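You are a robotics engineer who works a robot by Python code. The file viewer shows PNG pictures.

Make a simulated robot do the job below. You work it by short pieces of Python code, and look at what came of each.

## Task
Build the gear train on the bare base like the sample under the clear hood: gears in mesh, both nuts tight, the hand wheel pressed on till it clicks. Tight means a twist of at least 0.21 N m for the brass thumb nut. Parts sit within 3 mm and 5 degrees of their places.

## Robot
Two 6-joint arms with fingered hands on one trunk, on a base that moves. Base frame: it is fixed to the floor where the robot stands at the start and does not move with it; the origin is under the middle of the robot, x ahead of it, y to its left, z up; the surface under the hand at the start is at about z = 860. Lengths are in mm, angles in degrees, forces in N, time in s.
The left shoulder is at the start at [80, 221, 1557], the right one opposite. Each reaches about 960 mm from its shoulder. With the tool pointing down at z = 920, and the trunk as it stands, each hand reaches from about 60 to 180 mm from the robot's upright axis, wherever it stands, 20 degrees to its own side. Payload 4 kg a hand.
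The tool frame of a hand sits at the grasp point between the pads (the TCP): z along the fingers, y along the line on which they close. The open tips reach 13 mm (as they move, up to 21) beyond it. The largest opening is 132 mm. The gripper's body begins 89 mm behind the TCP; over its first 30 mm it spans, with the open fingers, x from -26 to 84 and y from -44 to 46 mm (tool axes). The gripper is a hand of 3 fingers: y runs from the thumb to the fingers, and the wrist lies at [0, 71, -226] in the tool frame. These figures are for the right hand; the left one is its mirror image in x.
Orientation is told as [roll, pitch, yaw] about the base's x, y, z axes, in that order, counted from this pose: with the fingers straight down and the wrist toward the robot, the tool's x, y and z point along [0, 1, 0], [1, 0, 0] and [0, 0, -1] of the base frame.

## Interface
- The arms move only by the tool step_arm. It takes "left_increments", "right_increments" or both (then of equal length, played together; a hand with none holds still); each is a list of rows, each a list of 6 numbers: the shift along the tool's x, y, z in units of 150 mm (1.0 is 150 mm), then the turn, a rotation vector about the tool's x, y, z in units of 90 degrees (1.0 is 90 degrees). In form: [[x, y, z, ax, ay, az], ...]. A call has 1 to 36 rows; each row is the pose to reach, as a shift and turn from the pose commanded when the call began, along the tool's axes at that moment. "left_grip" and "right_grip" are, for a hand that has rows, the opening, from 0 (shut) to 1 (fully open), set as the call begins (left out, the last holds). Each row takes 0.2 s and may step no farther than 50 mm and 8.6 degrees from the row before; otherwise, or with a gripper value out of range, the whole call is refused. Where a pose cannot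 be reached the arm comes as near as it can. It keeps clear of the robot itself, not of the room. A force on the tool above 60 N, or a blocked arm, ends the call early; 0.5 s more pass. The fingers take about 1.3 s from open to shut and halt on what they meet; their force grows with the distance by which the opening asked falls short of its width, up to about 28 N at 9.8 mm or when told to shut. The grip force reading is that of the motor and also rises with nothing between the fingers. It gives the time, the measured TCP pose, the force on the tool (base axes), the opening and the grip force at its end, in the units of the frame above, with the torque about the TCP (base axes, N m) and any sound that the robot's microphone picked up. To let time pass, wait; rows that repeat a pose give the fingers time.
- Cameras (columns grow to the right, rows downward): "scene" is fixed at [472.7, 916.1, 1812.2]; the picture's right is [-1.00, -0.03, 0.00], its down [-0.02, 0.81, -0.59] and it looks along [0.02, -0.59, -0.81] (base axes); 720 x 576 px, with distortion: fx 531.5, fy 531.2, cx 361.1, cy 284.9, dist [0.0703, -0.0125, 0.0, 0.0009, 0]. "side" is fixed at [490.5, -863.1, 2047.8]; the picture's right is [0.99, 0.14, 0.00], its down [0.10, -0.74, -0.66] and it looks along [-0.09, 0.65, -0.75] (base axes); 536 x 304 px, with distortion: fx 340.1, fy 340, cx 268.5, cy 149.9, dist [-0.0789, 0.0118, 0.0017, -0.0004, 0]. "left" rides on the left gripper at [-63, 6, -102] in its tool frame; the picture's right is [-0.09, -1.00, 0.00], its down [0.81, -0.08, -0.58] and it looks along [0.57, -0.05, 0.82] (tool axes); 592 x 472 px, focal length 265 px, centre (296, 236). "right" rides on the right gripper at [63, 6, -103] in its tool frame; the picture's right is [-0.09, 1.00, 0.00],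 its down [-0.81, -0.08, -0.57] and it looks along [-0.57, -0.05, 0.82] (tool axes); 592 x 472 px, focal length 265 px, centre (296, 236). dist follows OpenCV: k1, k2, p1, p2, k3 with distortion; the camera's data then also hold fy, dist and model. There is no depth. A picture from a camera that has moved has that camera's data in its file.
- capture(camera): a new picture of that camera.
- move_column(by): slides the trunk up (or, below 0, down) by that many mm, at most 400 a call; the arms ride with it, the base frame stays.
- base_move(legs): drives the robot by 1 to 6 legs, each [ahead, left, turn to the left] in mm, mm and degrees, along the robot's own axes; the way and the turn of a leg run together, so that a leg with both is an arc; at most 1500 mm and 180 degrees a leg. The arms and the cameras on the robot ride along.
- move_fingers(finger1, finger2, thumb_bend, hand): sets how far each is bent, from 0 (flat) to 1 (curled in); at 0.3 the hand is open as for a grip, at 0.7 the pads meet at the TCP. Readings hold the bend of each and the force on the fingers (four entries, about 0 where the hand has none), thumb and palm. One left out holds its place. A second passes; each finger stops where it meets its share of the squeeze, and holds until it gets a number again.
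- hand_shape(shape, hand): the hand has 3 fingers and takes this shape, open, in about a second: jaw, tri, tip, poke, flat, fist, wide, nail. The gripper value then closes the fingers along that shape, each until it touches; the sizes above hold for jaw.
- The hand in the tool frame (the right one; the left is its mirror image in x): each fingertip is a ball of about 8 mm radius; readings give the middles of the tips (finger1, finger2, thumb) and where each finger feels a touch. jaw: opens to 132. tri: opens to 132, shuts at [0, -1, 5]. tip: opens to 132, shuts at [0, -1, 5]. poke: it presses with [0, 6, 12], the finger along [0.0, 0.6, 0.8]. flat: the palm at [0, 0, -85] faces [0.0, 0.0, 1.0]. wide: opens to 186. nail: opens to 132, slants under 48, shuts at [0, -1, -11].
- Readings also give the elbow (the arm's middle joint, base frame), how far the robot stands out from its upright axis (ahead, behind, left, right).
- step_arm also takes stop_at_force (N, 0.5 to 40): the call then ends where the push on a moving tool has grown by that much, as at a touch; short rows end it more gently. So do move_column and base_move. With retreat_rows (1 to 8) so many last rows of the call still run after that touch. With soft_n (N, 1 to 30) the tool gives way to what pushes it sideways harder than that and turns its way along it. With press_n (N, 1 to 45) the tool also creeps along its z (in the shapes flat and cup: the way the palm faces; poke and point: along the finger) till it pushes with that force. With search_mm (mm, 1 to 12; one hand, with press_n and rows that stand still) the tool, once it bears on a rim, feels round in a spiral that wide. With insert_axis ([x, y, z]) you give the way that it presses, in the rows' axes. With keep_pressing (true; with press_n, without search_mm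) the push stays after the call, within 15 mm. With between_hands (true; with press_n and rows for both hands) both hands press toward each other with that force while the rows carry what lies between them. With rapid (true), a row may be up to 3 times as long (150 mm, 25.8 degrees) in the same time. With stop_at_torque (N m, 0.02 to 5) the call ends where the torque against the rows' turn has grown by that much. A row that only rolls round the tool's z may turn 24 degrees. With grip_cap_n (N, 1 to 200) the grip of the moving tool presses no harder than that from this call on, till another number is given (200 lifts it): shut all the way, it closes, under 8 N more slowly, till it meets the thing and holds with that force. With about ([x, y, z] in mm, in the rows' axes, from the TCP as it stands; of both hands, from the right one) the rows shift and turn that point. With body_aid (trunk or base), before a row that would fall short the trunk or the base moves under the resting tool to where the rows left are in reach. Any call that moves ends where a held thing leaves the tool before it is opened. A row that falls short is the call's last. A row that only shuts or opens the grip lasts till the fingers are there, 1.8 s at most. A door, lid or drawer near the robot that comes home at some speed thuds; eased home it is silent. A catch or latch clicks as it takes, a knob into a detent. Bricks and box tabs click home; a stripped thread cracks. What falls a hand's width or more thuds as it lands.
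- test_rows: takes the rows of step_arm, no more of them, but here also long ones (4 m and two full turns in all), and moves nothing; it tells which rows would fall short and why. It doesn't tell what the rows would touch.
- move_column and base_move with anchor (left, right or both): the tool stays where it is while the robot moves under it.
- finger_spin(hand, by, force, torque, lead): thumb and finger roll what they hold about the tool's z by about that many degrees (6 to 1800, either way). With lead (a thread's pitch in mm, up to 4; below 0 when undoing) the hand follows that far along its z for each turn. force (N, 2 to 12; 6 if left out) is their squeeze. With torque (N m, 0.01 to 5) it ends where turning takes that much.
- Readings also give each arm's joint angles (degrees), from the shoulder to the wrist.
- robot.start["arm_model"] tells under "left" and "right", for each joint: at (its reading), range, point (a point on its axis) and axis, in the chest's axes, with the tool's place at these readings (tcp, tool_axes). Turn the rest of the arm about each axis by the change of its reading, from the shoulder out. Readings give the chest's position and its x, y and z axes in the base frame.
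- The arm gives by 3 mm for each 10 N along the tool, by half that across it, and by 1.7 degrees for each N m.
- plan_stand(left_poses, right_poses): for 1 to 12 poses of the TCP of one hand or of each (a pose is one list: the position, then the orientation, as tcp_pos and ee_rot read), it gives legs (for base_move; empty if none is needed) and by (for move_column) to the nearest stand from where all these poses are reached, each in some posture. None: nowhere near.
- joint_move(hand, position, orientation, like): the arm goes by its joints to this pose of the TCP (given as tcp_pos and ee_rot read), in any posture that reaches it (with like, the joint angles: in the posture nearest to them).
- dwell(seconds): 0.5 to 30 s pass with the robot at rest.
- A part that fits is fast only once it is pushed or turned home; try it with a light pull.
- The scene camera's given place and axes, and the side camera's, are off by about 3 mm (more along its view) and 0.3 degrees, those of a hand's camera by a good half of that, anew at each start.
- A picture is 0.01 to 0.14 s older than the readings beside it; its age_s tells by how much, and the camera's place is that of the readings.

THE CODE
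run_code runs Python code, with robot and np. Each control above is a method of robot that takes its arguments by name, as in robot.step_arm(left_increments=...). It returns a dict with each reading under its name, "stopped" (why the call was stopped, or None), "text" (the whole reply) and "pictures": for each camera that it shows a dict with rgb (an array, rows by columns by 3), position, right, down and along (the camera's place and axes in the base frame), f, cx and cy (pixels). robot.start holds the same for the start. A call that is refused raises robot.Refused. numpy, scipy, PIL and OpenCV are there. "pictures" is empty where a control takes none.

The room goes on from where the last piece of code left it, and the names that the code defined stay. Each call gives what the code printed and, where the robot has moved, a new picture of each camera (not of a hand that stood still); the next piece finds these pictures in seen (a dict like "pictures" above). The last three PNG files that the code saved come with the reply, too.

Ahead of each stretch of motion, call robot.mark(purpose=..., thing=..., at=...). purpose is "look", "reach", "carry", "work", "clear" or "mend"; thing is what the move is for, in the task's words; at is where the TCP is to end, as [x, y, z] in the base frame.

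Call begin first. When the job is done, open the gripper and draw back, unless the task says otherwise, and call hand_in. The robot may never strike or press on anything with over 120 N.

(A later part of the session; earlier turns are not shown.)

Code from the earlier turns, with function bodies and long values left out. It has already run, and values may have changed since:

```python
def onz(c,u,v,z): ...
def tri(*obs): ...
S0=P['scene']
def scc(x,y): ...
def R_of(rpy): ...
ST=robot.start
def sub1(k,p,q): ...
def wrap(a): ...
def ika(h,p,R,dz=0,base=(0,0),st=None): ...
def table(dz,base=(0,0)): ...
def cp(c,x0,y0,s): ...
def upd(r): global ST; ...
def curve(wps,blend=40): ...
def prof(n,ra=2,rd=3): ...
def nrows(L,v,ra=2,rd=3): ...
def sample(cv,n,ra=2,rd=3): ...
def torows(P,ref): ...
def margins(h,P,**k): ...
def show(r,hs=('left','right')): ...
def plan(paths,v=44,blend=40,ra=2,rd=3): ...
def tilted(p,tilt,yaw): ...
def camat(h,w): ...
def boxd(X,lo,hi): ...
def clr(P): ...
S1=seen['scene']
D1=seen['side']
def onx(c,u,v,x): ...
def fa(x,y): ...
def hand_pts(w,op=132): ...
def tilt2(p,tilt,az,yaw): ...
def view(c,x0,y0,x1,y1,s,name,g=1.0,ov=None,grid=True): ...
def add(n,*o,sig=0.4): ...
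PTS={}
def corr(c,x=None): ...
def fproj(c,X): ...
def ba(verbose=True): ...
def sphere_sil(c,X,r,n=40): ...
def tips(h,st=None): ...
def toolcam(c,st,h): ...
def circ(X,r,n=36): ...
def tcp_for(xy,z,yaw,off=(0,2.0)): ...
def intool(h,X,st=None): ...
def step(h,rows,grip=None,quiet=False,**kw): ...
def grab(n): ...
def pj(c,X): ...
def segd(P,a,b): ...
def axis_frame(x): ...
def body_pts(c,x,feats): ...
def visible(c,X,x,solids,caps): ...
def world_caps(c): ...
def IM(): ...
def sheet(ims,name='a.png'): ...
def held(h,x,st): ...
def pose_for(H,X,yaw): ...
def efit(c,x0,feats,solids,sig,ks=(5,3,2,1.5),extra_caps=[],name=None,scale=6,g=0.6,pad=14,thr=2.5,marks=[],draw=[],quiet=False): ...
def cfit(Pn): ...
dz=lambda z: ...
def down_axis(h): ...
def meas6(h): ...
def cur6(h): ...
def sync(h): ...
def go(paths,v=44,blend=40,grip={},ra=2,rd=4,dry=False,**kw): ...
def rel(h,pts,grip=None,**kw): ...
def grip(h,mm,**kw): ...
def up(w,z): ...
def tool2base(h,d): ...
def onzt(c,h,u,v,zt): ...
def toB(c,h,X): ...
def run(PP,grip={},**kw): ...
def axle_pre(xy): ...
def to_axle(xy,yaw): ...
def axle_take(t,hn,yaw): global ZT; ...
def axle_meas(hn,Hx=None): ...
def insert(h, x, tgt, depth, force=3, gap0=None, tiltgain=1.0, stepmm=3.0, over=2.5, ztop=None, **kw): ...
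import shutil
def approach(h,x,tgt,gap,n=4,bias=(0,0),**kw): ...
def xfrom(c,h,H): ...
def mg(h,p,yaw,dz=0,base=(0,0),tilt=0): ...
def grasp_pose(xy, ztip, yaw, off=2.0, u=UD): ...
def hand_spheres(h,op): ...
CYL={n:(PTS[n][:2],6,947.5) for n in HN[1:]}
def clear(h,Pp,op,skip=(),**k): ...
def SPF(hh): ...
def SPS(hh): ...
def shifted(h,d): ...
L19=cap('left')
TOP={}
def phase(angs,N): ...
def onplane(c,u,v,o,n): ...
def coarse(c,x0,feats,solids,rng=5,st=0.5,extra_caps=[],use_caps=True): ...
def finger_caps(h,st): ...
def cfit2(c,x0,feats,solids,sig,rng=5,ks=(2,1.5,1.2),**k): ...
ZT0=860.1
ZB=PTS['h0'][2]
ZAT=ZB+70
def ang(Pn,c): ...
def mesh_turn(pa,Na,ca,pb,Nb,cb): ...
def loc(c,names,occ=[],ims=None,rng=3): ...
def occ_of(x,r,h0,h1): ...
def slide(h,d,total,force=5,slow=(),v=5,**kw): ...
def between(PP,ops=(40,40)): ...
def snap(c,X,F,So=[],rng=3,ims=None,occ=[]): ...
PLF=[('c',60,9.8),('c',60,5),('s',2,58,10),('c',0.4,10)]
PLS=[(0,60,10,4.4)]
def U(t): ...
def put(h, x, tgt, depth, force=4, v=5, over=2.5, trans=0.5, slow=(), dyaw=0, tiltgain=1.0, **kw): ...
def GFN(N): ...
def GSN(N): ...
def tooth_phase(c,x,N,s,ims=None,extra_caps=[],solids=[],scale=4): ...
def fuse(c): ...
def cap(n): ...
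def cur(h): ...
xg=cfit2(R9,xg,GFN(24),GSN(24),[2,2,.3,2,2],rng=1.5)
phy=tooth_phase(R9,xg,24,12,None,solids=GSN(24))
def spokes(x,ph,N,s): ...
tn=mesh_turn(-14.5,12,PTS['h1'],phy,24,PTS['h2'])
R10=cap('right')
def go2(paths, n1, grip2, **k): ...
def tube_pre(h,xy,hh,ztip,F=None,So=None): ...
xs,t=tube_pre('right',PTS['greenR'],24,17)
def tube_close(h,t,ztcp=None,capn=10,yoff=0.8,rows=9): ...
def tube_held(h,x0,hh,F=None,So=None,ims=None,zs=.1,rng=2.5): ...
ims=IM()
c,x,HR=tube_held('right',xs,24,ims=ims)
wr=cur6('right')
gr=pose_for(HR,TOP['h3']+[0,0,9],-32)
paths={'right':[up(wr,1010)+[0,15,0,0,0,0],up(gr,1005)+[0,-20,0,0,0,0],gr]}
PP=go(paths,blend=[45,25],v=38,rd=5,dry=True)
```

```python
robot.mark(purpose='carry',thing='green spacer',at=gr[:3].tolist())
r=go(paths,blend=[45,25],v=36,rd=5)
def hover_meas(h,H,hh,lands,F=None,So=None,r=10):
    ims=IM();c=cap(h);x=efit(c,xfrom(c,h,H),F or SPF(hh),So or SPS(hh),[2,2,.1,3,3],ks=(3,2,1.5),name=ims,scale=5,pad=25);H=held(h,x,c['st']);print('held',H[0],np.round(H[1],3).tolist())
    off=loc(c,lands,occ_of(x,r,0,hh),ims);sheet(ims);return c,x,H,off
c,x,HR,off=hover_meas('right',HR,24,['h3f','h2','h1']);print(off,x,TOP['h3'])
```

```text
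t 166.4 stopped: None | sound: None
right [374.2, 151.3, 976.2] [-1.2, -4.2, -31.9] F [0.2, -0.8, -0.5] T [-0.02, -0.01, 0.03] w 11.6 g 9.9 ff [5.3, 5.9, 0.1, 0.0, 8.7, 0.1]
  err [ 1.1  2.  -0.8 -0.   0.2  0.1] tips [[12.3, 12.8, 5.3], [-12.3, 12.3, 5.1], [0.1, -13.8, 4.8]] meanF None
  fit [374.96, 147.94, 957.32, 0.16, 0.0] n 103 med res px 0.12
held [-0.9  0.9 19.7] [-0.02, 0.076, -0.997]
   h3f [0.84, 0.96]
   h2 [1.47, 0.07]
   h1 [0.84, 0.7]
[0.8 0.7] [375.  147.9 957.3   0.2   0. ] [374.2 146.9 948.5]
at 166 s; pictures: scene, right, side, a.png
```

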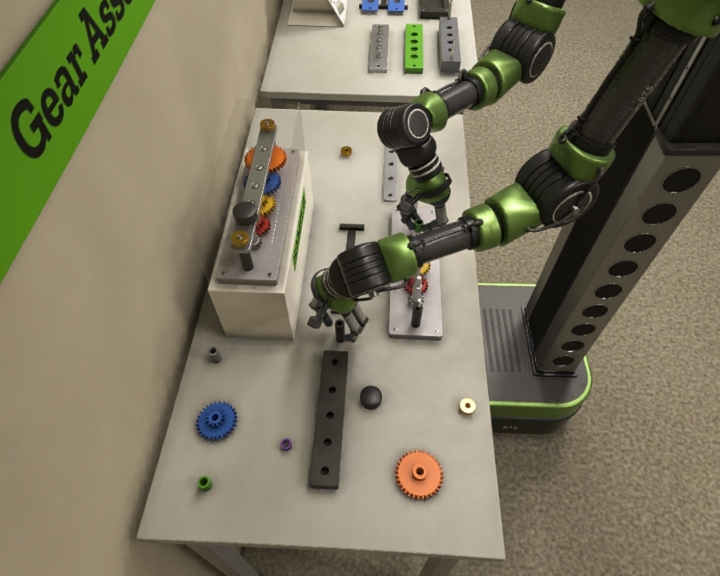

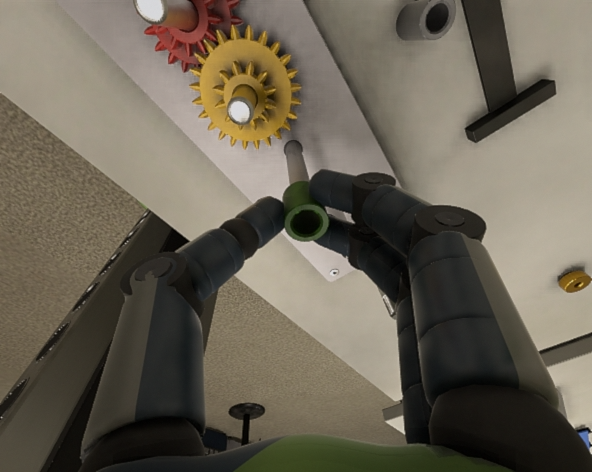

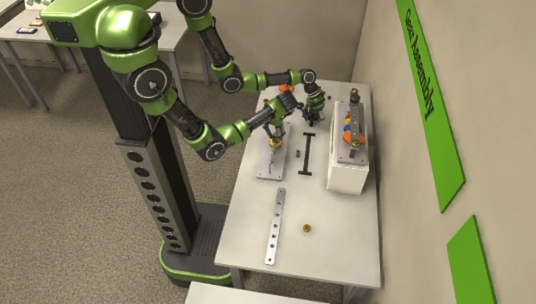

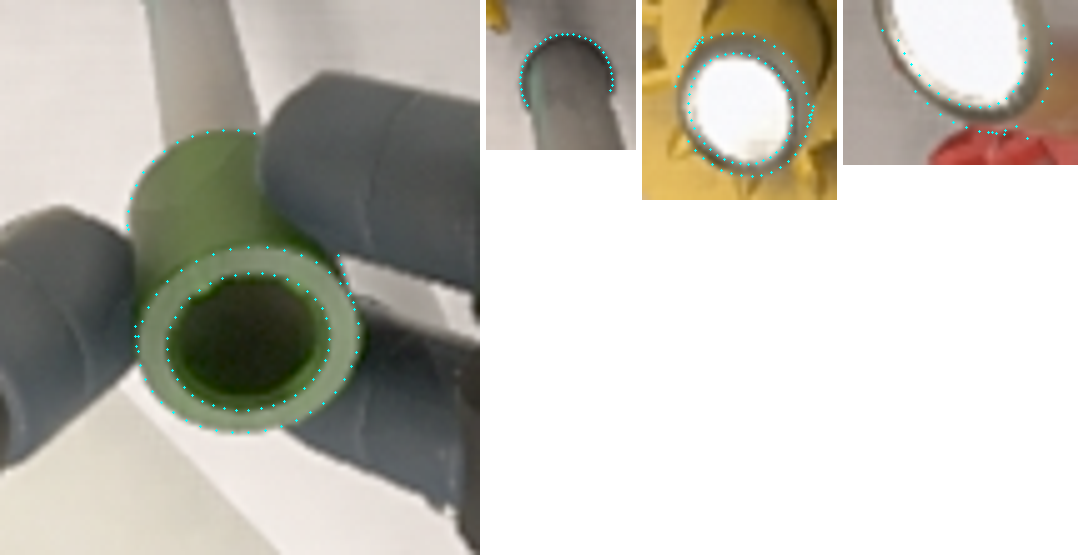

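```python
robot.mark(purpose='carry',thing='green spacer',at=[374,150,898])
r=put('right',x,TOP['h3']+[1.0,0.7,0],ZAT-ZB,force=4,over=1.5,trans=0.7)
R12=cap('right');xx=xfrom(R12,'right',HR);print(xx);view(R12,170,60,420,330,3,'b.png',0.7)
if xx[2]<ZB+5:
    robot.mark(purpose='clear',thing='green spacer',at=[374,150,985])
    r=grip('right',26,quiet=True)
    wr=cur6('right');gr=grasp_pose(PTS['grey'],ZT0+27,-55,0.8,U(0.06))
    paths={'right':[up(wr,992),up(gr,985),gr]}
    PP=go(paths,blend=[25,40],v=38,rd=5,dry=True);clear('right',PP['right'],30,skip=['h3','grey']);between({'left':[cur6('left')]*len(PP['right']),'right':PP['right']})
```

```text
shift [ 0.2 -0.2  0.1  0.1 -0.1 -0. ] gap 8.8 expect z 898.0 20
t 170.8 stopped: None | sound: None
right [372.8, 147.9, 897.5] [-1.3, -4.1, -31.9] F [0.0, -0.4, 0.2] T [-0.02, 0.0, -0.01] w 11.5 g 9.9 ff [5.4, 6.8, 0.1, 0.0, 8.8, 0.0]
  err [-1.  -2.   1.  -0.2  0.3  0. ] tips [[12.1, 12.3, 4.7], [-11.0, 10.6, 5.3], [0.5, -15.1, 3.8]] meanF None
[374.2 146.1 877.1   0.3  -0. ]
right 12 margins [20, 17, 12, 11, 14, 19, 24, 29, 32, 26, 22, 20]
right clearance {'table': 19.0, 'h4': 19.9}
between hands 95
at 172 s; pictures: scene, right, side, b.png
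```

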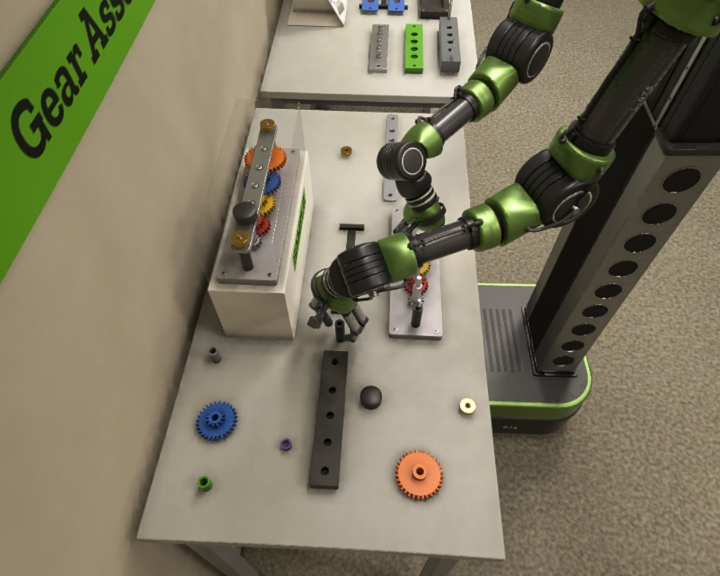

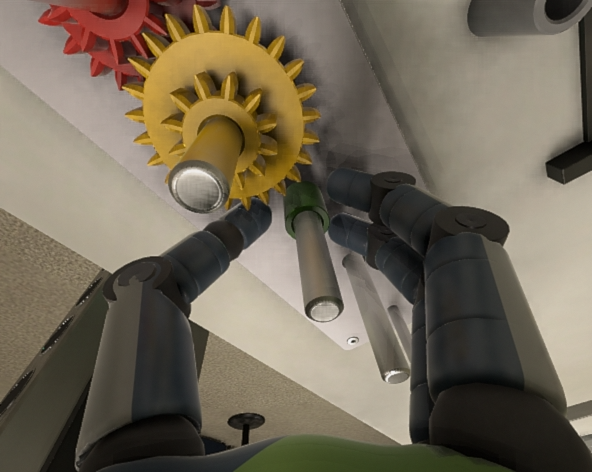

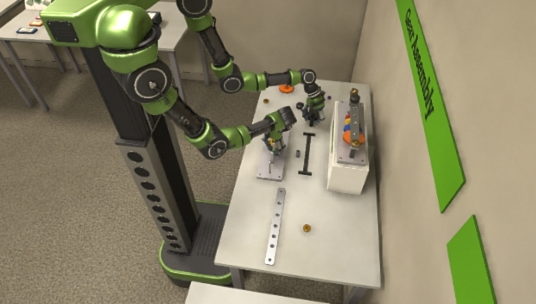

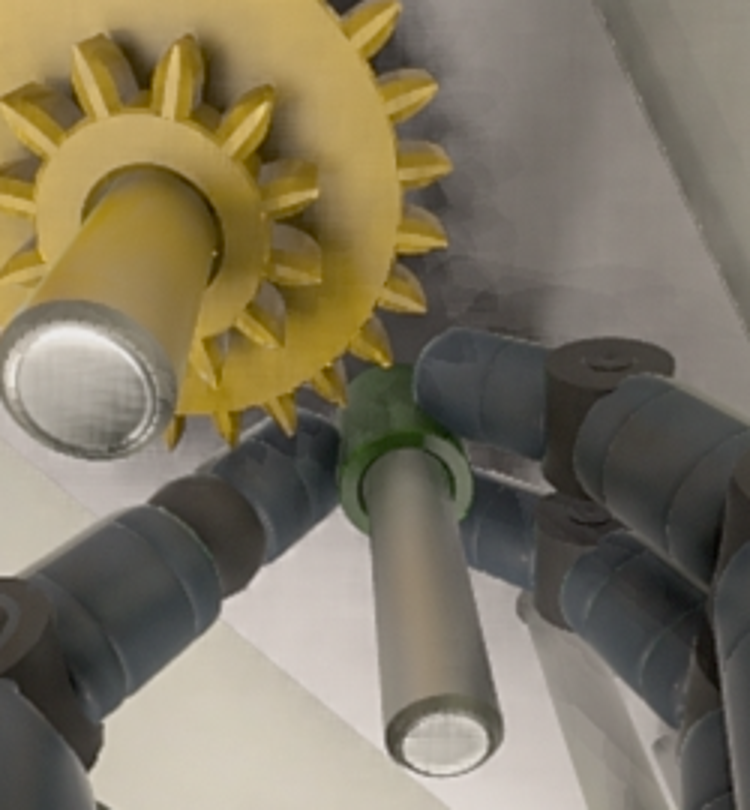

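```python
robot.mark(purpose='reach',thing='grey spacer',at=gr[:3].tolist())
r=go(paths,blend=[25,40],v=36,rd=5,grip={'right':30})
xs,t=tube_pre('right',PTS['grey'],36,27);shutil.copy('a.png','b.png')
if np.abs(t[:2]).max()<4:
    tube_close('right',t,ztcp=ZT0+31.5,rows=8)
    c,x,HR=tube_held('right',xs,36)
    wr=cur6('right');gr=pose_for(HR,TOP['h4']+[0,0,9],-45)
    paths={'right':[up(wr,1005)+[-10,-6,0,0,0,0],up(gr,1005)+[15,8,0,0,0,0],gr]}
    PP=go(paths,blend=[50,20],v=36,rd=5,dry=True);clear('right',PP['right'],14,skip=['grey']);print(PP['right'][:,:3].round().tolist())
    if r['stopped'] is None and ST['right_finger forces'][4]>5:
        robot.mark(purpose='carry',thing='grey spacer',at=gr[:3].tolist())
        r=go(paths,blend=[50,20],v=36,rd=5)
        c,x,HR,off=hover_meas('right',HR,36,['h4f','h3','h2']);print(off,x,TOP['h4'])
```

```text
t 174.8 stopped: None | sound: None
right [484.5, 160.9, 890.4] [0.0, -3.7, -54.9] F [0.4, -0.4, -0.2] T [-0.01, 0.01, 0.02] w 30.3 g 0.0 ff [0.0, 0.0, 0.0, 0.1, 0.1, 0.1]
  err [ 0.8  0.3 -1.1  0.  -0.3  0.1] tips [[11.6, 23.9, 5.1], [-11.6, 21.6, 4.0], [-0.1, -24.1, 4.1]] meanF None
  fit [483.9, 159.31, 860.1, -0.02, -0.02] n 142 med res px 0.21
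in tool [-1.5  0.9  3. ]
t 177.1 stopped: None | sound: None
right [483.4, 159.9, 891.6] [0.1, -3.6, -54.9] F [-0.2, -0.6, 0.4] T [0.0, -0.04, 0.01] w 11.0 g 7.2 ff [3.7, 3.1, 0.0, 0.1, 6.5, 0.1]
  err [ 0.5  0.1  0.   0.1 -0.1  0.1] tips [[12.0, 14.0, 4.9], [-12.0, 13.5, 4.6], [-0.1, -12.7, 3.6]] meanF [-0.15, -0.05, -0.02]
[[7.3, 7.9, 4.8], [-8.2, 8.7, 4.9], [0.5, -7.1, 4.0]]
  fit [483.48, 158.28, 860.09, 0.61, -1.67] n 110 med res px 0.15
held [-0.8  0.2 31.3] [-0.007, 0.093, -0.996]
right 10 margins [27, 32, 27, 21, 16, 13, 11, 11, 12, 12]
right clearance {'table': 22.4}
[[482.0, 159.0, 903.0], [480.0, 158.0, 925.0], [477.0, 156.0, 959.0], [467.0, 150.0, 990.0], [441.0, 135.0, 1005.0], [417.0, 120.0, 1005.0], [397.0, 108.0, 1005.0], [383.0, 100.0, 999.0], [375.0, 96.0, 992.0], [372.0, 94.0, 989.0]]
t 179.5 stopped: None | sound: None
right [371.3, 94.0, 989.0] [-0.3, -5.4, -45.5] F [-0.2, -0.3, -0.4] T [0.0, -0.03, -0.01] w 12.7 g 10.0 ff [5.4, 4.5, 0.0, 0.1, 9.1, 0.0]
  err [-0.4 -0.2  0.4  0.1 -0.  -0.5] tips [[12.3, 13.4, 4.8], [-12.7, 13.1, 4.7], [-0.1, -13.4, 3.1]] meanF None
  fit [372.83, 90.86, 957.71, -0.65, 0.83] n 111 med res px 0.16
held [-1.2  0.4 31.3] [-0.003, 0.077, -0.997]
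   h4f [0.52, 0.11]
   h3 [0.56, -0.43]
   h2 [1.33, -0.84]
[ 0.6 -0.4] [372.8  90.9 957.7  -0.6   0.8] [373.2  91.3 948.5]
at 179 s; pictures: scene, right, side, b.png, a.png
```

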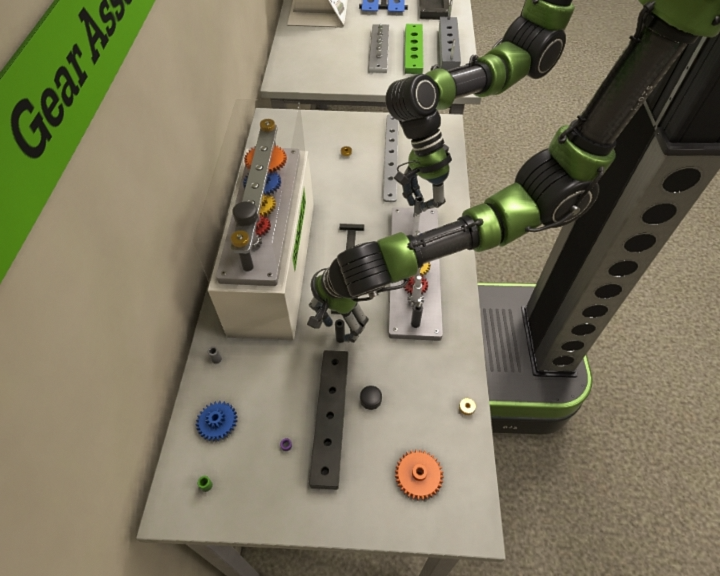

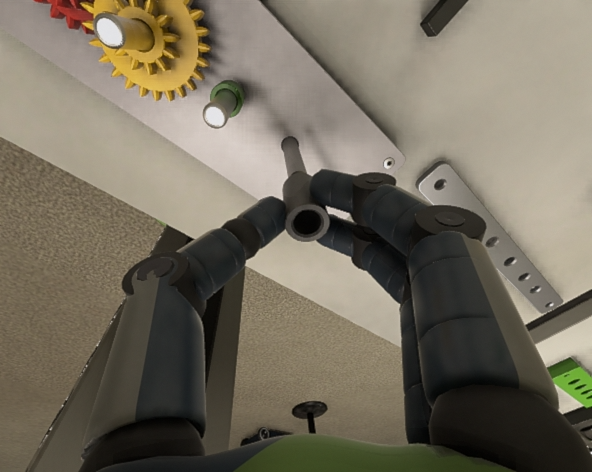

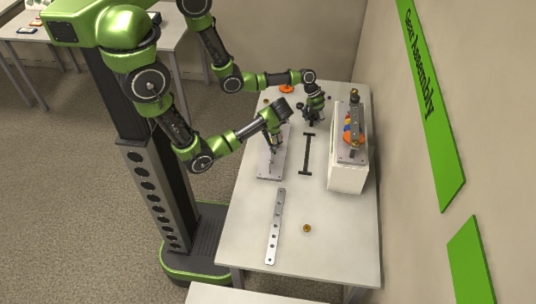

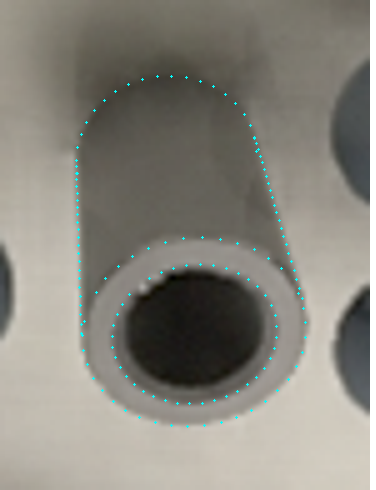

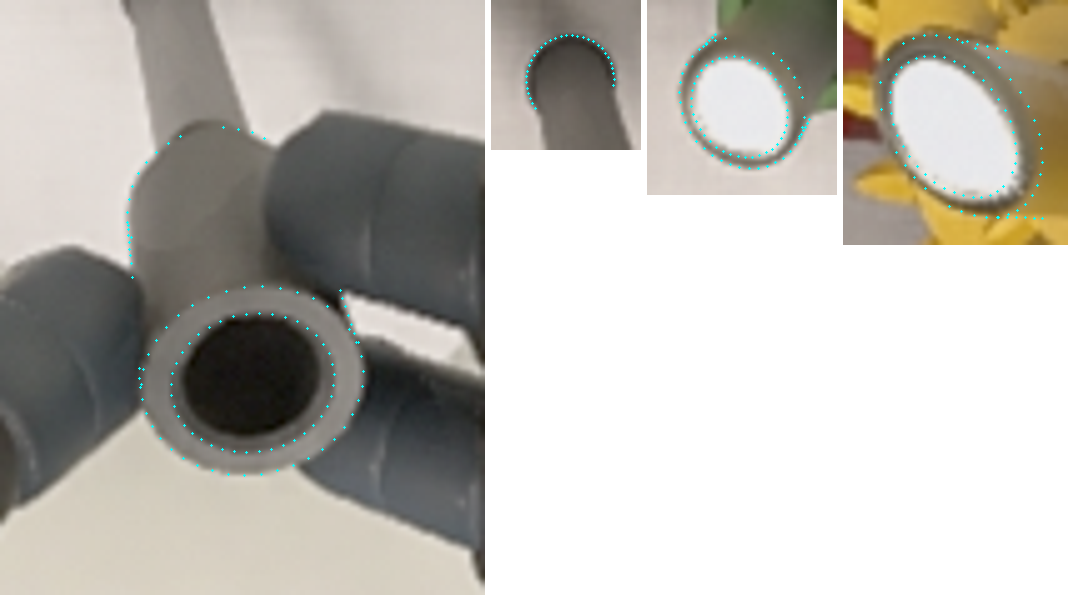

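```python
robot.mark(purpose='carry',thing='grey spacer',at=[372,94,910])
r=put('right',x,TOP['h4']+[0.7,-0.1,0],ZAT-ZB,force=4,over=1.5,trans=0.7)
R13=cap('right');xx=xfrom(R13,'right',HR);print(xx)
xp,t=tube_pre('left',PTS['pillar2 top'],60,41,PLF,PLS)
if xx[2]<ZB+5 and np.abs(t[:2]).max()<4:
    robot.mark(purpose='clear',thing='grey spacer',at=[372,94,990])
    wl=shifted('left',[t[0],t[1]-1.5,0])
    r=run({'left':[wl]*9,'right':[cur6('right')]*9},{'left':0,'right':30},grip_cap_n=10)
    ims=IM();c,x,HL=tube_held('left',xp,60,PLF,PLS,ims=ims);sheet(ims,'b.png')
S3=cap('scene')
for n,(x_,y_,h_) in {'greyL':(172,205,36),'blue':(180,467,24),'greenL':(136,725,24)}.items():
    PTS[n]=onz(corr(S0),*scc(x_,y_)[1:],ZT0+h_);print(n,PTS[n])
print(onz(corr(L19),578,252,ZT0+36))
```

```text
shift [ 1.3 -0.1  0.1  0.1  1.  -0. ] gap 9.2 expect z 909.6 20
t 183.8 stopped: None | sound: None
right [372.5, 95.6, 909.5] [-0.5, -4.3, -45.2] F [0.0, -0.6, 1.4] T [0.04, 0.0, 0.0] w 12.8 g 10.5 ff [5.6, 5.0, 0.1, 0.0, 9.2, 0.0]
  err [-0.4  1.6  1.4 -0.3  0.  -0. ] tips [[12.3, 13.4, 4.8], [-12.7, 13.1, 4.7], [-0.1, -13.4, 3.1]] meanF None
[373.3  92.1 878.    0.3   0.1]
  fit [534.23, 365.82, 860.1, 0.01, -0.03] n 174 med res px 0.37
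in tool [-0.5  1.6  3. ]
t 187.0 stopped: None | sound: None
left [536.9, 364.8, 904.1] [-0.1, -3.3, 150.0] F [0.1, 0.0, 1.2] T [-0.01, 0.04, -0.06] w 11.6 g 10.2 ff [5.0, 4.7, 0.0, 0.1, 8.6, 0.0]
right [372.5, 95.6, 909.2] [-0.3, -4.3, -45.2] F [0.0, -0.8, -0.6] T [0.0, -0.02, -0.03] w 30.8 g 0.1 ff [0.0, 0.1, 0.0, 0.0, 0.0, 0.0]
  err [ 1.3 -0.5 -0.5 -0.1 -0.1  0. ] tips [[-11.3, 15.3, 4.8], [12.7, 14.1, 5.2], [-0.3, -12.0, 3.7]] meanF [-0.02, 0.07, 0.18]
  err [-0.3  0.9  0.5  0.   0.  -0. ] tips [[11.8, 23.0, 5.0], [-11.4, 22.9, 5.5], [0.2, -23.4, 4.8]] meanF [-0.13, 0.02, -0.04]
  fit [533.53, 365.8, 860.13, -2.91, 1.14] n 141 med res px 0.35
held [ 1.  -0.2 44.5] [0.008, 0.112, -0.994]
greyL [779.5 421.6 896.1]
blue [753.  549.7 884.1]
greenL [748.7 663.  884.1]
[772.6 426.9 896.1]
at 187 s; pictures: scene, right, left, side, a.png, b.png
```

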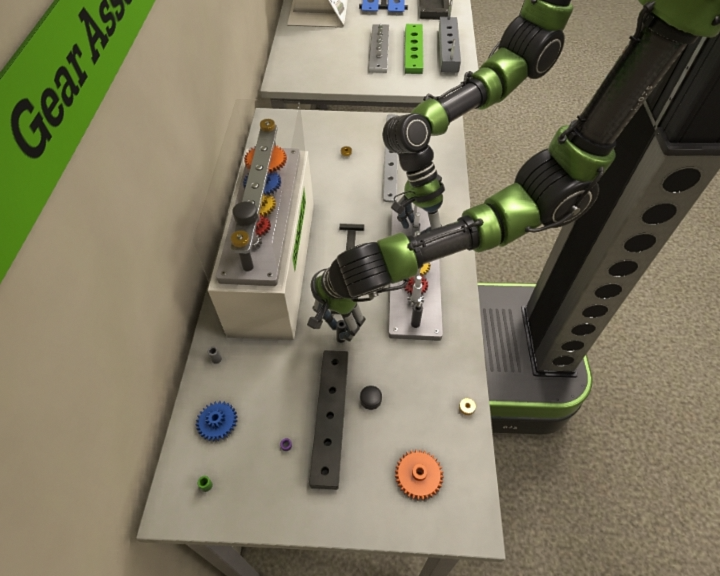

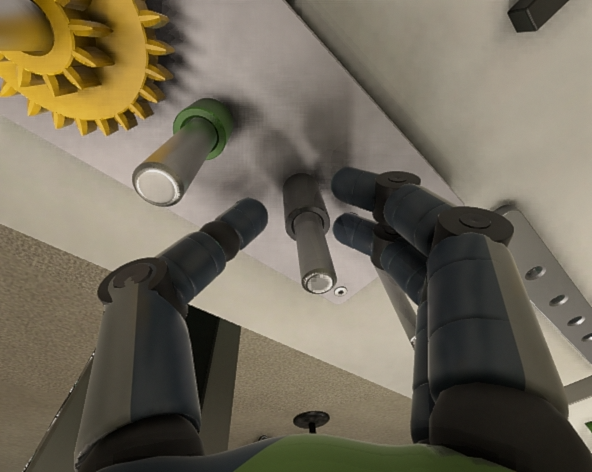

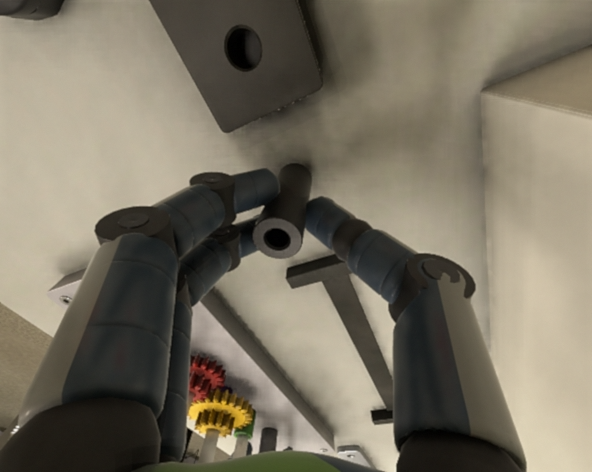

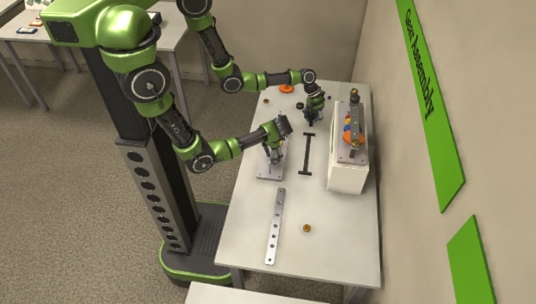

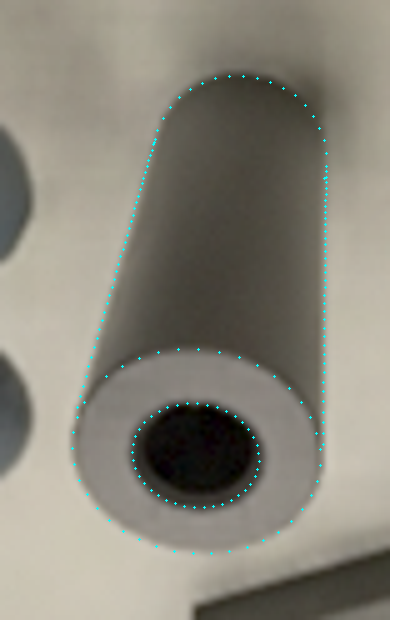

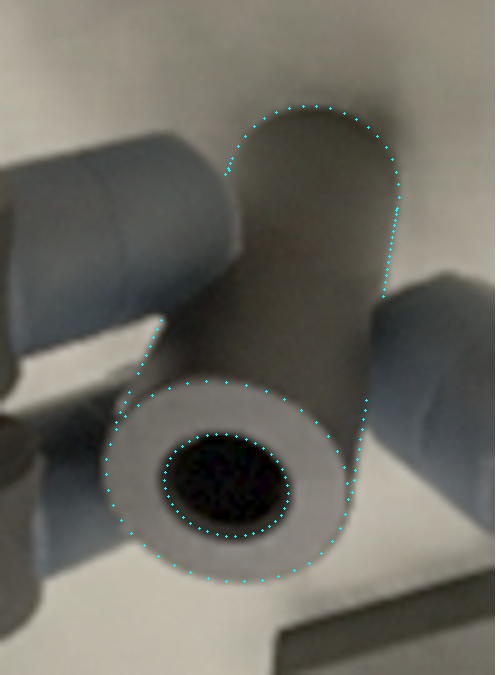

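```python
def best(h,p,zs,yaws,dz_,base):
    b=(-99,None)
    for y in yaws:
        m=99
        for z in zs:
            s=ika(h,(p[0],p[1],z),R_of([0,-2.5,y]),dz_,base)
            if not s: m=-99;break
            q=s[0][0];m=min(m,s[0][1] if (q[6]>0)==(h=='left') else -50)
        if m>b[0]: b=(m,y)
    return b
need={'blue':((753,550),(876,960),range(130,201,10)),'greenL':((749,663),(881,960),range(130,211,10)),'greyL':((778,423),(892,960),range(130,161,10)),'orange':((382,636),(880,960),range(130,211,10)),
'Pa1':((377,242),(935,1000),range(120,161,10)),'Pa2':((376,197),(935,990),range(110,161,10)),'Pa3':((375,147),(915,985),range(100,161,10)),'Pa4':((373,92),(935,985),range(90,161,10))}
res=[]
for bx in (0,40,80):
  for by in (80,120,160,200,240):
    for dz_ in (-40,-80,-120,-160,-200):
        o={k:best('left',*v,dz_,(bx,by)) for k,v in need.items()};res.append((min(v[0] for v in o.values()),bx,by,dz_,o))
res.sort(key=lambda r:-r[0])
for r_ in res[:8]: print(int(r_[0]),r_[1:4],{k:(int(v[0]),v[1]) for k,v in r_[4].items()})
print()
for r_ in res:
    if r_[1]==0 and r_[2] in(160,200): print(int(r_[0]),r_[1:4],{k:(int(v[0]),v[1]) for k,v in r_[4].items()})
```

```text
15 (80, 200, -40) {'blue': (26, 160), 'greenL': (15, 180), 'greyL': (26, 150), 'orange': (27, 170), 'Pa1': (15, 120), 'Pa2': (20, 110), 'Pa3': (24, 100), 'Pa4': (28, 90)}
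12 (40, 240, -80) {'blue': (24, 160), 'greenL': (14, 180), 'greyL': (19, 150), 'orange': (22, 160), 'Pa1': (12, 120), 'Pa2': (17, 110), 'Pa3': (21, 100), 'Pa4': (27, 90)}
11 (0, 240, -160) {'blue': (23, 150), 'greenL': (17, 170), 'greyL': (20, 150), 'orange': (15, 170), 'Pa1': (11, 120), 'Pa2': (16, 110), 'Pa3': (18, 100), 'Pa4': (18, 90)}
10 (40, 240, -120) {'blue': (32, 150), 'greenL': (24, 170), 'greyL': (28, 140), 'orange': (17, 160), 'Pa1': (10, 120), 'Pa2': (15, 110), 'Pa3': (19, 100), 'Pa4': (24, 90)}
10 (0, 200, -160) {'blue': (22, 160), 'greenL': (10, 180), 'greyL': (19, 150), 'orange': (18, 180), 'Pa1': (10, 120), 'Pa2': (15, 110), 'Pa3': (15, 100), 'Pa4': (18, 100)}
9 (80, 200, -80) {'blue': (34, 150), 'greenL': (26, 170), 'greyL': (34, 140), 'orange': (21, 170), 'Pa1': (9, 120), 'Pa2': (15, 110), 'Pa3': (21, 100), 'Pa4': (25, 90)}
9 (40, 200, -120) {'blue': (28, 150), 'greenL': (19, 170), 'greyL': (27, 140), 'orange': (19, 170), 'Pa1': (9, 120), 'Pa2': (14, 110), 'Pa3': (20, 100), 'Pa4': (22, 90)}
9 (80, 240, -40) {'blue': (27, 160), 'greenL': (21, 170), 'greyL': (25, 150), 'orange': (24, 160), 'Pa1': (9, 120), 'Pa2': (14, 110), 'Pa3': (19, 100), 'Pa4': (25, 90)}

10 (0, 200, -160) {'blue': (22, 160), 'greenL': (10, 180), 'greyL': (19, 150), 'orange': (18, 180), 'Pa1': (10, 120), 'Pa2': (15, 110), 'Pa3': (15, 100), 'Pa4': (18, 100)}
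6 (0, 200, -200) {'blue': (28, 150), 'greenL': (18, 170), 'greyL': (24, 140), 'orange': (13, 190), 'Pa1': (6, 120), 'Pa2': (9, 120), 'Pa3': (11, 110), 'Pa4': (12, 100)}
4 (0, 160, -200) {'blue': (26, 160), 'greenL': (10, 180), 'greyL': (26, 150), 'orange': (14, 190), 'Pa1': (4, 120), 'Pa2': (8, 120), 'Pa3': (9, 110), 'Pa4': (11, 110)}
-99 (0, 160, -40) {'blue': (-99, None), 'greenL': (-99, None), 'greyL': (-99, None), 'orange': (36, 180), 'Pa1': (22, 120), 'Pa2': (26, 110), 'Pa3': (31, 100), 'Pa4': (30, 90)}
-99 (0, 160, -80) {'blue': (-99, None), 'greenL': (-99, None), 'greyL': (-99, None), 'orange': (30, 180), 'Pa1': (16, 120), 'Pa2': (21, 110), 'Pa3': (26, 100), 'Pa4': (28, 100)}
-99 (0, 160, -120) {'blue': (8, 180), 'greenL': (-99, None), 'greyL': (7, 160), 'orange': (24, 180), 'Pa1': (12, 120), 'Pa2': (16, 110), 'Pa3': (20, 110), 'Pa4': (22, 100)}
-99 (0, 160, -160) {'blue': (19, 170), 'greenL': (-99, None), 'greyL': (19, 160), 'orange': (20, 190), 'Pa1': (8, 120), 'Pa2': (12, 110), 'Pa3': (16, 110), 'Pa4': (16, 100)}
-99 (0, 200, -40) {'blue': (-99, None), 'greenL': (-99, None), 'greyL': (-99, None), 'orange': (33, 170), 'Pa1': (24, 120), 'Pa2': (28, 110), 'Pa3': (32, 100), 'Pa4': (33, 90)}
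-99 (0, 200, -80) {'blue': (-99, None), 'greenL': (-99, None), 'greyL': (-99, None), 'orange': (27, 180), 'Pa1': (19, 120), 'Pa2': (24, 110), 'Pa3': (28, 100), 'Pa4': (27, 90)}
-99 (0, 200, -120) {'blue': (13, 170), 'greenL': (-99, None), 'greyL': (9, 160), 'orange': (22, 180), 'Pa1': (14, 120), 'Pa2': (19, 110), 'Pa3': (22, 100), 'Pa4': (22, 100)}
at 187 s; pictures: none, as the robot has not moved
```

```python
print('column edge',[onz(corr(S1),538,372,z) for z in (250,350)],[onz(corr(S1),522,315,z) for z in (250,350)])
print('column',tri((corr(S1),538,372),(corr(D1),190,232)))
for bx,by in ((90,200),(100,200),(110,200),(120,200),(100,220),(110,220),(120,180),(130,180)):
    o={k:best('left',*v,0,(bx,by)) for k,v in need.items()};print(bx,by,{k:(int(v[0]),v[1]) for k,v in o.items()},'bridge',[tuple(map(int,mg('right',(428,-200,z),-181.3,0,(bx,by)))) for z in(872,990)])
for bx in (0,40,80,110):
    print(bx,[(by,[int(mg('right',(376,186,z),-1.1,0,(bx,by))[0]) for z in (953,1000)]) for by in (-40,-80,-120,-160)])
for by in (0,100,200):
    print('park',by,[(y,int(mg('right',(400+110*by/200,-330+by,1000),y,0,(110*by/200,by))[0])) for y in (-60,-90,-120,-150)])
print('P studR',[(y,[int(mg('left',(371.6,30.3,z),y)[0]) for z in (923,1020)]) for y in (100,110,120,130)])
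```

```text
column edge [array([-72.2, 116.2, 250. ]), array([-37.4, 167.5, 350. ])] [array([ -54. , -101.5,  250. ]), array([-20.4, -36.2, 350. ])]
column (array([-116.9,   62.4,  147.6]), [8.6, 8.6])
90 200 {'blue': (18, 170), 'greenL': (-2, 190), 'greyL': (19, 160), 'orange': (33, 170), 'Pa1': (17, 120), 'Pa2': (21, 110), 'Pa3': (25, 100), 'Pa4': (29, 90)} bridge [(47, 124), (27, 135)]
100 200 {'blue': (22, 170), 'greenL': (9, 190), 'greyL': (22, 150), 'orange': (32, 170), 'Pa1': (15, 120), 'Pa2': (19, 110), 'Pa3': (23, 100), 'Pa4': (28, 90)} bridge [(47, 122), (26, 133)]
110 200 {'blue': (24, 160), 'greenL': (13, 180), 'greyL': (26, 150), 'orange': (31, 170), 'Pa1': (14, 120), 'Pa2': (18, 110), 'Pa3': (22, 100), 'Pa4': (27, 90)} bridge [(46, 120), (25, 132)]
120 200 {'blue': (28, 160), 'greenL': (18, 180), 'greyL': (30, 150), 'orange': (30, 170), 'Pa1': (12, 120), 'Pa2': (16, 110), 'Pa3': (20, 100), 'Pa4': (25, 90)} bridge [(45, 118), (24, 130)]
100 220 {'blue': (22, 160), 'greenL': (12, 180), 'greyL': (22, 150), 'orange': (30, 170), 'Pa1': (11, 120), 'Pa2': (16, 110), 'Pa3': (21, 100), 'Pa4': (26, 90)} bridge [(49, 120), (28, 131)]
110 220 {'blue': (26, 160), 'greenL': (18, 180), 'greyL': (26, 150), 'orange': (29, 170), 'Pa1': (9, 120), 'Pa2': (14, 110), 'Pa3': (19, 100), 'Pa4': (25, 90)} bridge [(48, 118), (27, 129)]
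120 180 {'blue': (26, 160), 'greenL': (13, 190), 'greyL': (29, 150), 'orange': (32, 180), 'Pa1': (17, 120), 'Pa2': (20, 110), 'Pa3': (23, 100), 'Pa4': (27, 90)} bridge [(43, 121), (23, 132)]
130 180 {'blue': (29, 160), 'greenL': (18, 180), 'greyL': (33, 150), 'orange': (31, 180), 'Pa1': (15, 120), 'Pa2': (18, 110), 'Pa3': (21, 100), 'Pa4': (26, 90)} bridge [(42, 119), (22, 131)]
0 [(-40, [8, 0]), (-80, [8, 6]), (-120, [-99, 2]), (-160, [-99, -99])]
40 [(-40, [7, 0]), (-80, [12, 4]), (-120, [-99, 11]), (-160, [-99, -99])]
80 [(-40, [6, 0]), (-80, [11, 4]), (-120, [16, 9]), (-160, [-99, 9])]
110 [(-40, [7, 0]), (-80, [11, 4]), (-120, [17, 9]), (-160, [-99, 16])]
park 0 [(-60, -19), (-90, -4), (-120, 13), (-150, 30)]
park 100 [(-60, -19), (-90, -4), (-120, 13), (-150, 30)]
park 200 [(-60, -19), (-90, -4), (-120, 13), (-150, 30)]
P studR [(100, [44, 28]), (110, [42, 27]), (120, [31, 24]), (130, [17, 12])]
at 187 s; pictures: none, as the robot has not moved
```

```python
CYL.pop('grey');CYL.pop('greenR');CYL.pop('pil2')
wl=cur6('left');wr=cur6('right')
HL=(HL[0],(HL[1]+np.array([0.008,0.06,-1]))/np.linalg.norm(HL[1]+np.array([0.008,0.06,-1])))
gl=pose_for(HL,PTS['studR top']+[0,0,10],115);gr=np.array([313,-400,985,0,0,-181.3])
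paths={'left':[up(wl,990)+[-10,-10,0,0,0,0],[440,170,1035,0,-4,128],up(gl,1035)+[10,20,0,0,0,0],gl],'right':[up(wr,1003),[370,-130,1000,0,-2,-100],gr]}
PP=go(paths,blend=[30,80,20],v=40,rd=5,dry=True);clear('left',PP['left'],12);clear('right',PP['right'],30,skip=['h4']);between(PP)
print(robot.test_rows(left_increments=torows(PP['left'],wl),right_increments=torows(PP['right'],wr))['text'])
```

```text
left 26 margins [48, 46, 43, 40, 37, 35, 34, 33, 32, 31, 30, 30, 29, 29, 29, 28, 27, 27, 26, 26, 26, 26, 27, 27, 27, 26]
right 26 margins [21, 18, 13, 12, 13, 15, 17, 18, 20, 21, 23, 24, 25, 24, 23, 23, 23, 22, 23, 23, 23, 24, 25, 25, 25, 25]
left clearance {}
right clearance {'h3': 20.9, 'studR': 18.2}
between hands 179
every row is in reach
left fingertips at the last pose, as now bent (base frame): [[378.0, 47.0, 1015.0], [357.0, 36.0, 1015.0], [379.0, 18.0, 1014.0]]
right fingertips at the last pose, as now bent (base frame): [[290.0, -412.0, 977.0], [290.0, -388.0, 977.0], [337.0, -401.0, 978.0]]
at 187 s; pictures: scene, side
```

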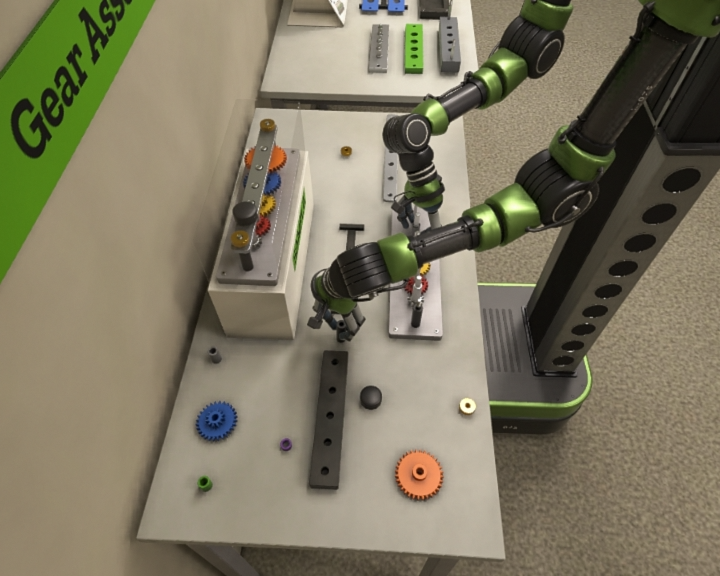

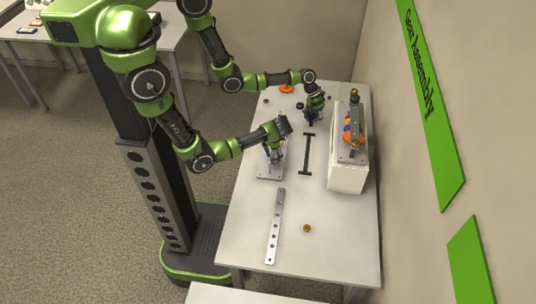

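```python
robot.mark(purpose='carry',thing='pillar',at=gl[:3].tolist())
r=go(paths,blend=[30,80,20],v=42,rd=5)
L29=cap('left');ims=IM()
x=efit(L29,xfrom(L29,'left',HL),PLF,PLS,[2,2,.1,3,3],ks=(4,3,2,1.5),name=ims,scale=4,pad=36);HL=held('left',x,L29['st']);print(HL[0],np.round(HL[1],3).tolist())
xs=cfit2(L29,np.r_[PTS['studR top'][:2],ZB,0,0],[('c',0,3.9),('s',2,58,3.9)],[(0.2,80,3.9)],[3,3,.02,.02,.02],rng=3,name=ims,scale=6,pad=6,g=0.8,extra_caps=occ_of(x,10,0,60));print(xs[:2]-PTS['studR top'][:2],x)
for n in('base screw','base screw2'):
    o=snap(L29,PTS[n],[('c',0,5.2),('c',0,1.9)],ims=ims);print(n,onz(corr(L29),*o[1:],PTS[n][2])-PTS[n])
sheet(ims)
```

```text
t 193.3 stopped: None | sound: None
left [374.4, 29.1, 1018.1] [0.7, -4.8, 115.2] F [-0.6, 0.2, -0.4] T [0.0, 0.02, -0.02] w 11.0 g 9.6 ff [4.8, 5.2, 0.1, 0.0, 8.6, 0.0]
right [312.3, -401.0, 982.0] [0.0, -0.1, 178.8] F [-0.3, 0.3, -0.8] T [-0.03, 0.0, -0.01] w 30.8 g 0.0 ff [0.0, 0.0, 0.0, 0.1, 0.0, 0.0]
  err [ 0.1  1.5 -0.5  0.2  0.1  0.2] tips [[-11.3, 15.3, 4.8], [12.1, 13.1, 4.9], [-0.5, -13.9, 4.1]] meanF None
  err [-0.7 -1.  -3.   0.  -0.1  0.1] tips [[11.8, 23.0, 5.0], [-11.4, 22.9, 5.5], [0.2, -23.4, 4.8]] meanF None
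  fit [371.68, 32.42, 974.06, 0.27, -0.4] n 146 med res px 0.32
[ 0.9  0.7 44.6] [0.01, 0.075, -0.997]
  fit [372.45, 32.64, 878.48, -0.0, -0.0] n 97 med res px 0.16
[0.8 2.3] [371.7  32.4 974.1   0.3  -0.4]
base screw [0.6 1.2 0. ]
base screw2 [-3.1  2.3  0. ]
at 193 s; pictures: scene, right, left, side, a.png
```

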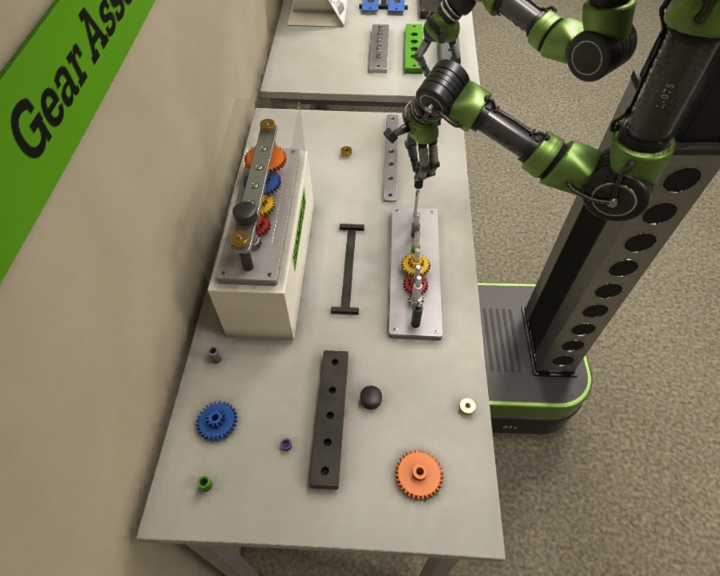

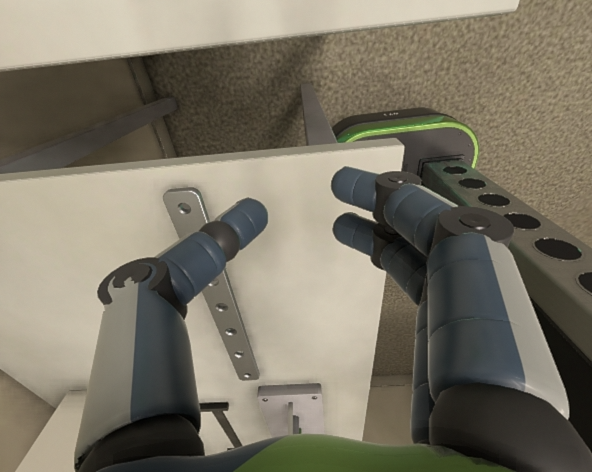

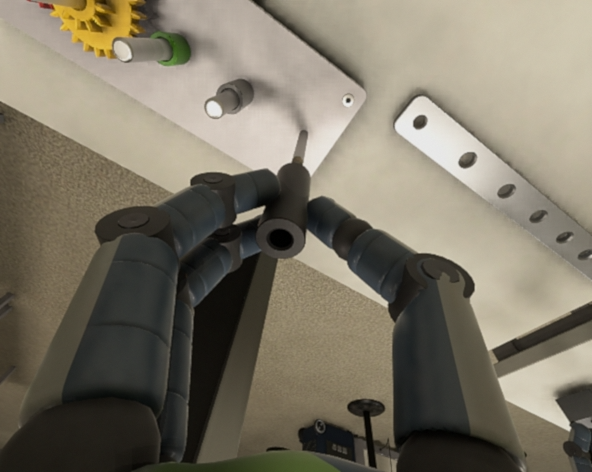

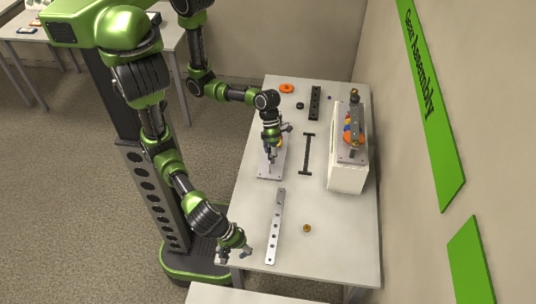

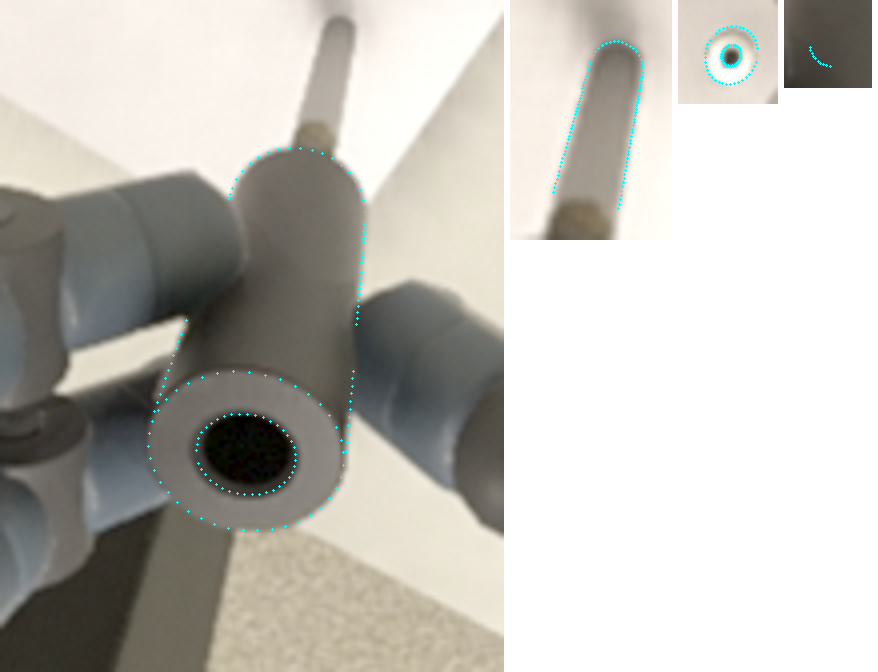

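```python
PTS['studR top'][:2]=[371.9,31.5];CYL['studR']=(PTS['studR top'][:2],4,965)
robot.mark(purpose='carry',thing='pillar',at=[375,28,923])
r=put('left',x,[372.3,32.5,964.3],964.3-ZB,trans=0,over=1.5)
L30=cap('left');print(xfrom(L30,'left',HL))
```

```text
shift [ 0.4  0.4  0.  -0.1  0.5  0. ] gap 9.8 expect z 922.9 24
t 198.5 stopped: None | sound: None
left [374.3, 28.8, 922.8] [0.4, -4.1, 115.4] F [-0.2, -0.4, -0.4] T [-0.03, -0.01, 0.01] w 10.7 g 9.8 ff [4.9, 5.5, 0.0, 0.0, 9.0, 0.1]
  err [-0.5  0.2  1.4 -0.1  0.3  0.3] tips [[-11.6, 13.9, 4.7], [12.1, 13.1, 4.9], [-0.5, -13.9, 4.1]] meanF None
[371.5  31.4 878.5  -0.2   0.1]
at 198 s; pictures: scene, left, side
```

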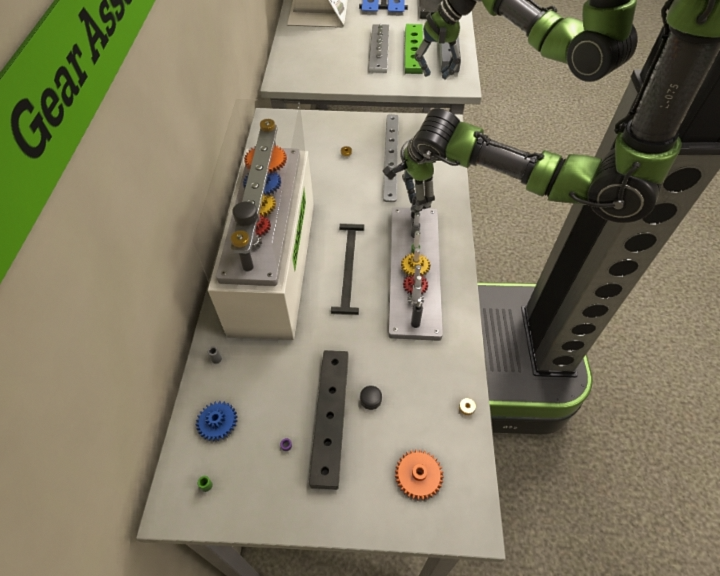

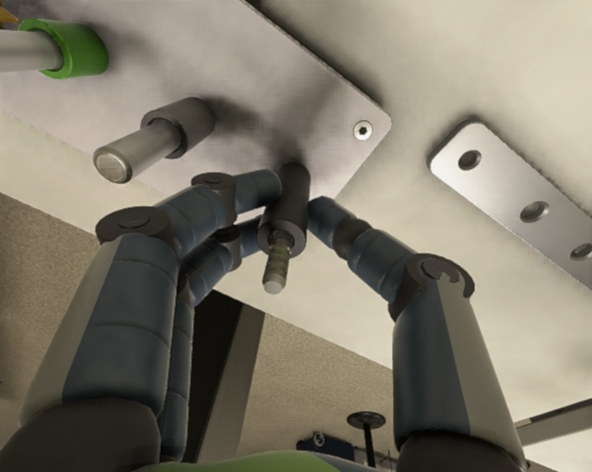

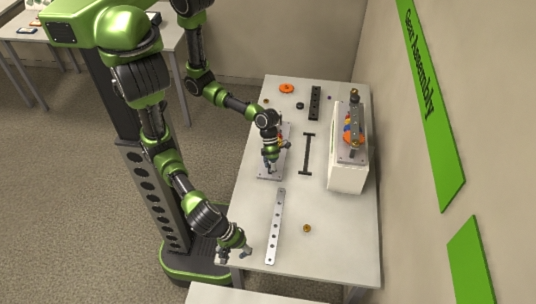

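```python
R14=cap('right');S3=cap('scene');D3=cap('side')
fa_=view(D3,140,185,300,304,6,'a.png',0.6);fb_=view(R14,270,50,500,220,4,'b.png',0.6);fc_=view(S3,400,260,620,576,3,'c.png',0.6)
```

```text
at 198 s; pictures: a.png, b.png, c.png
```

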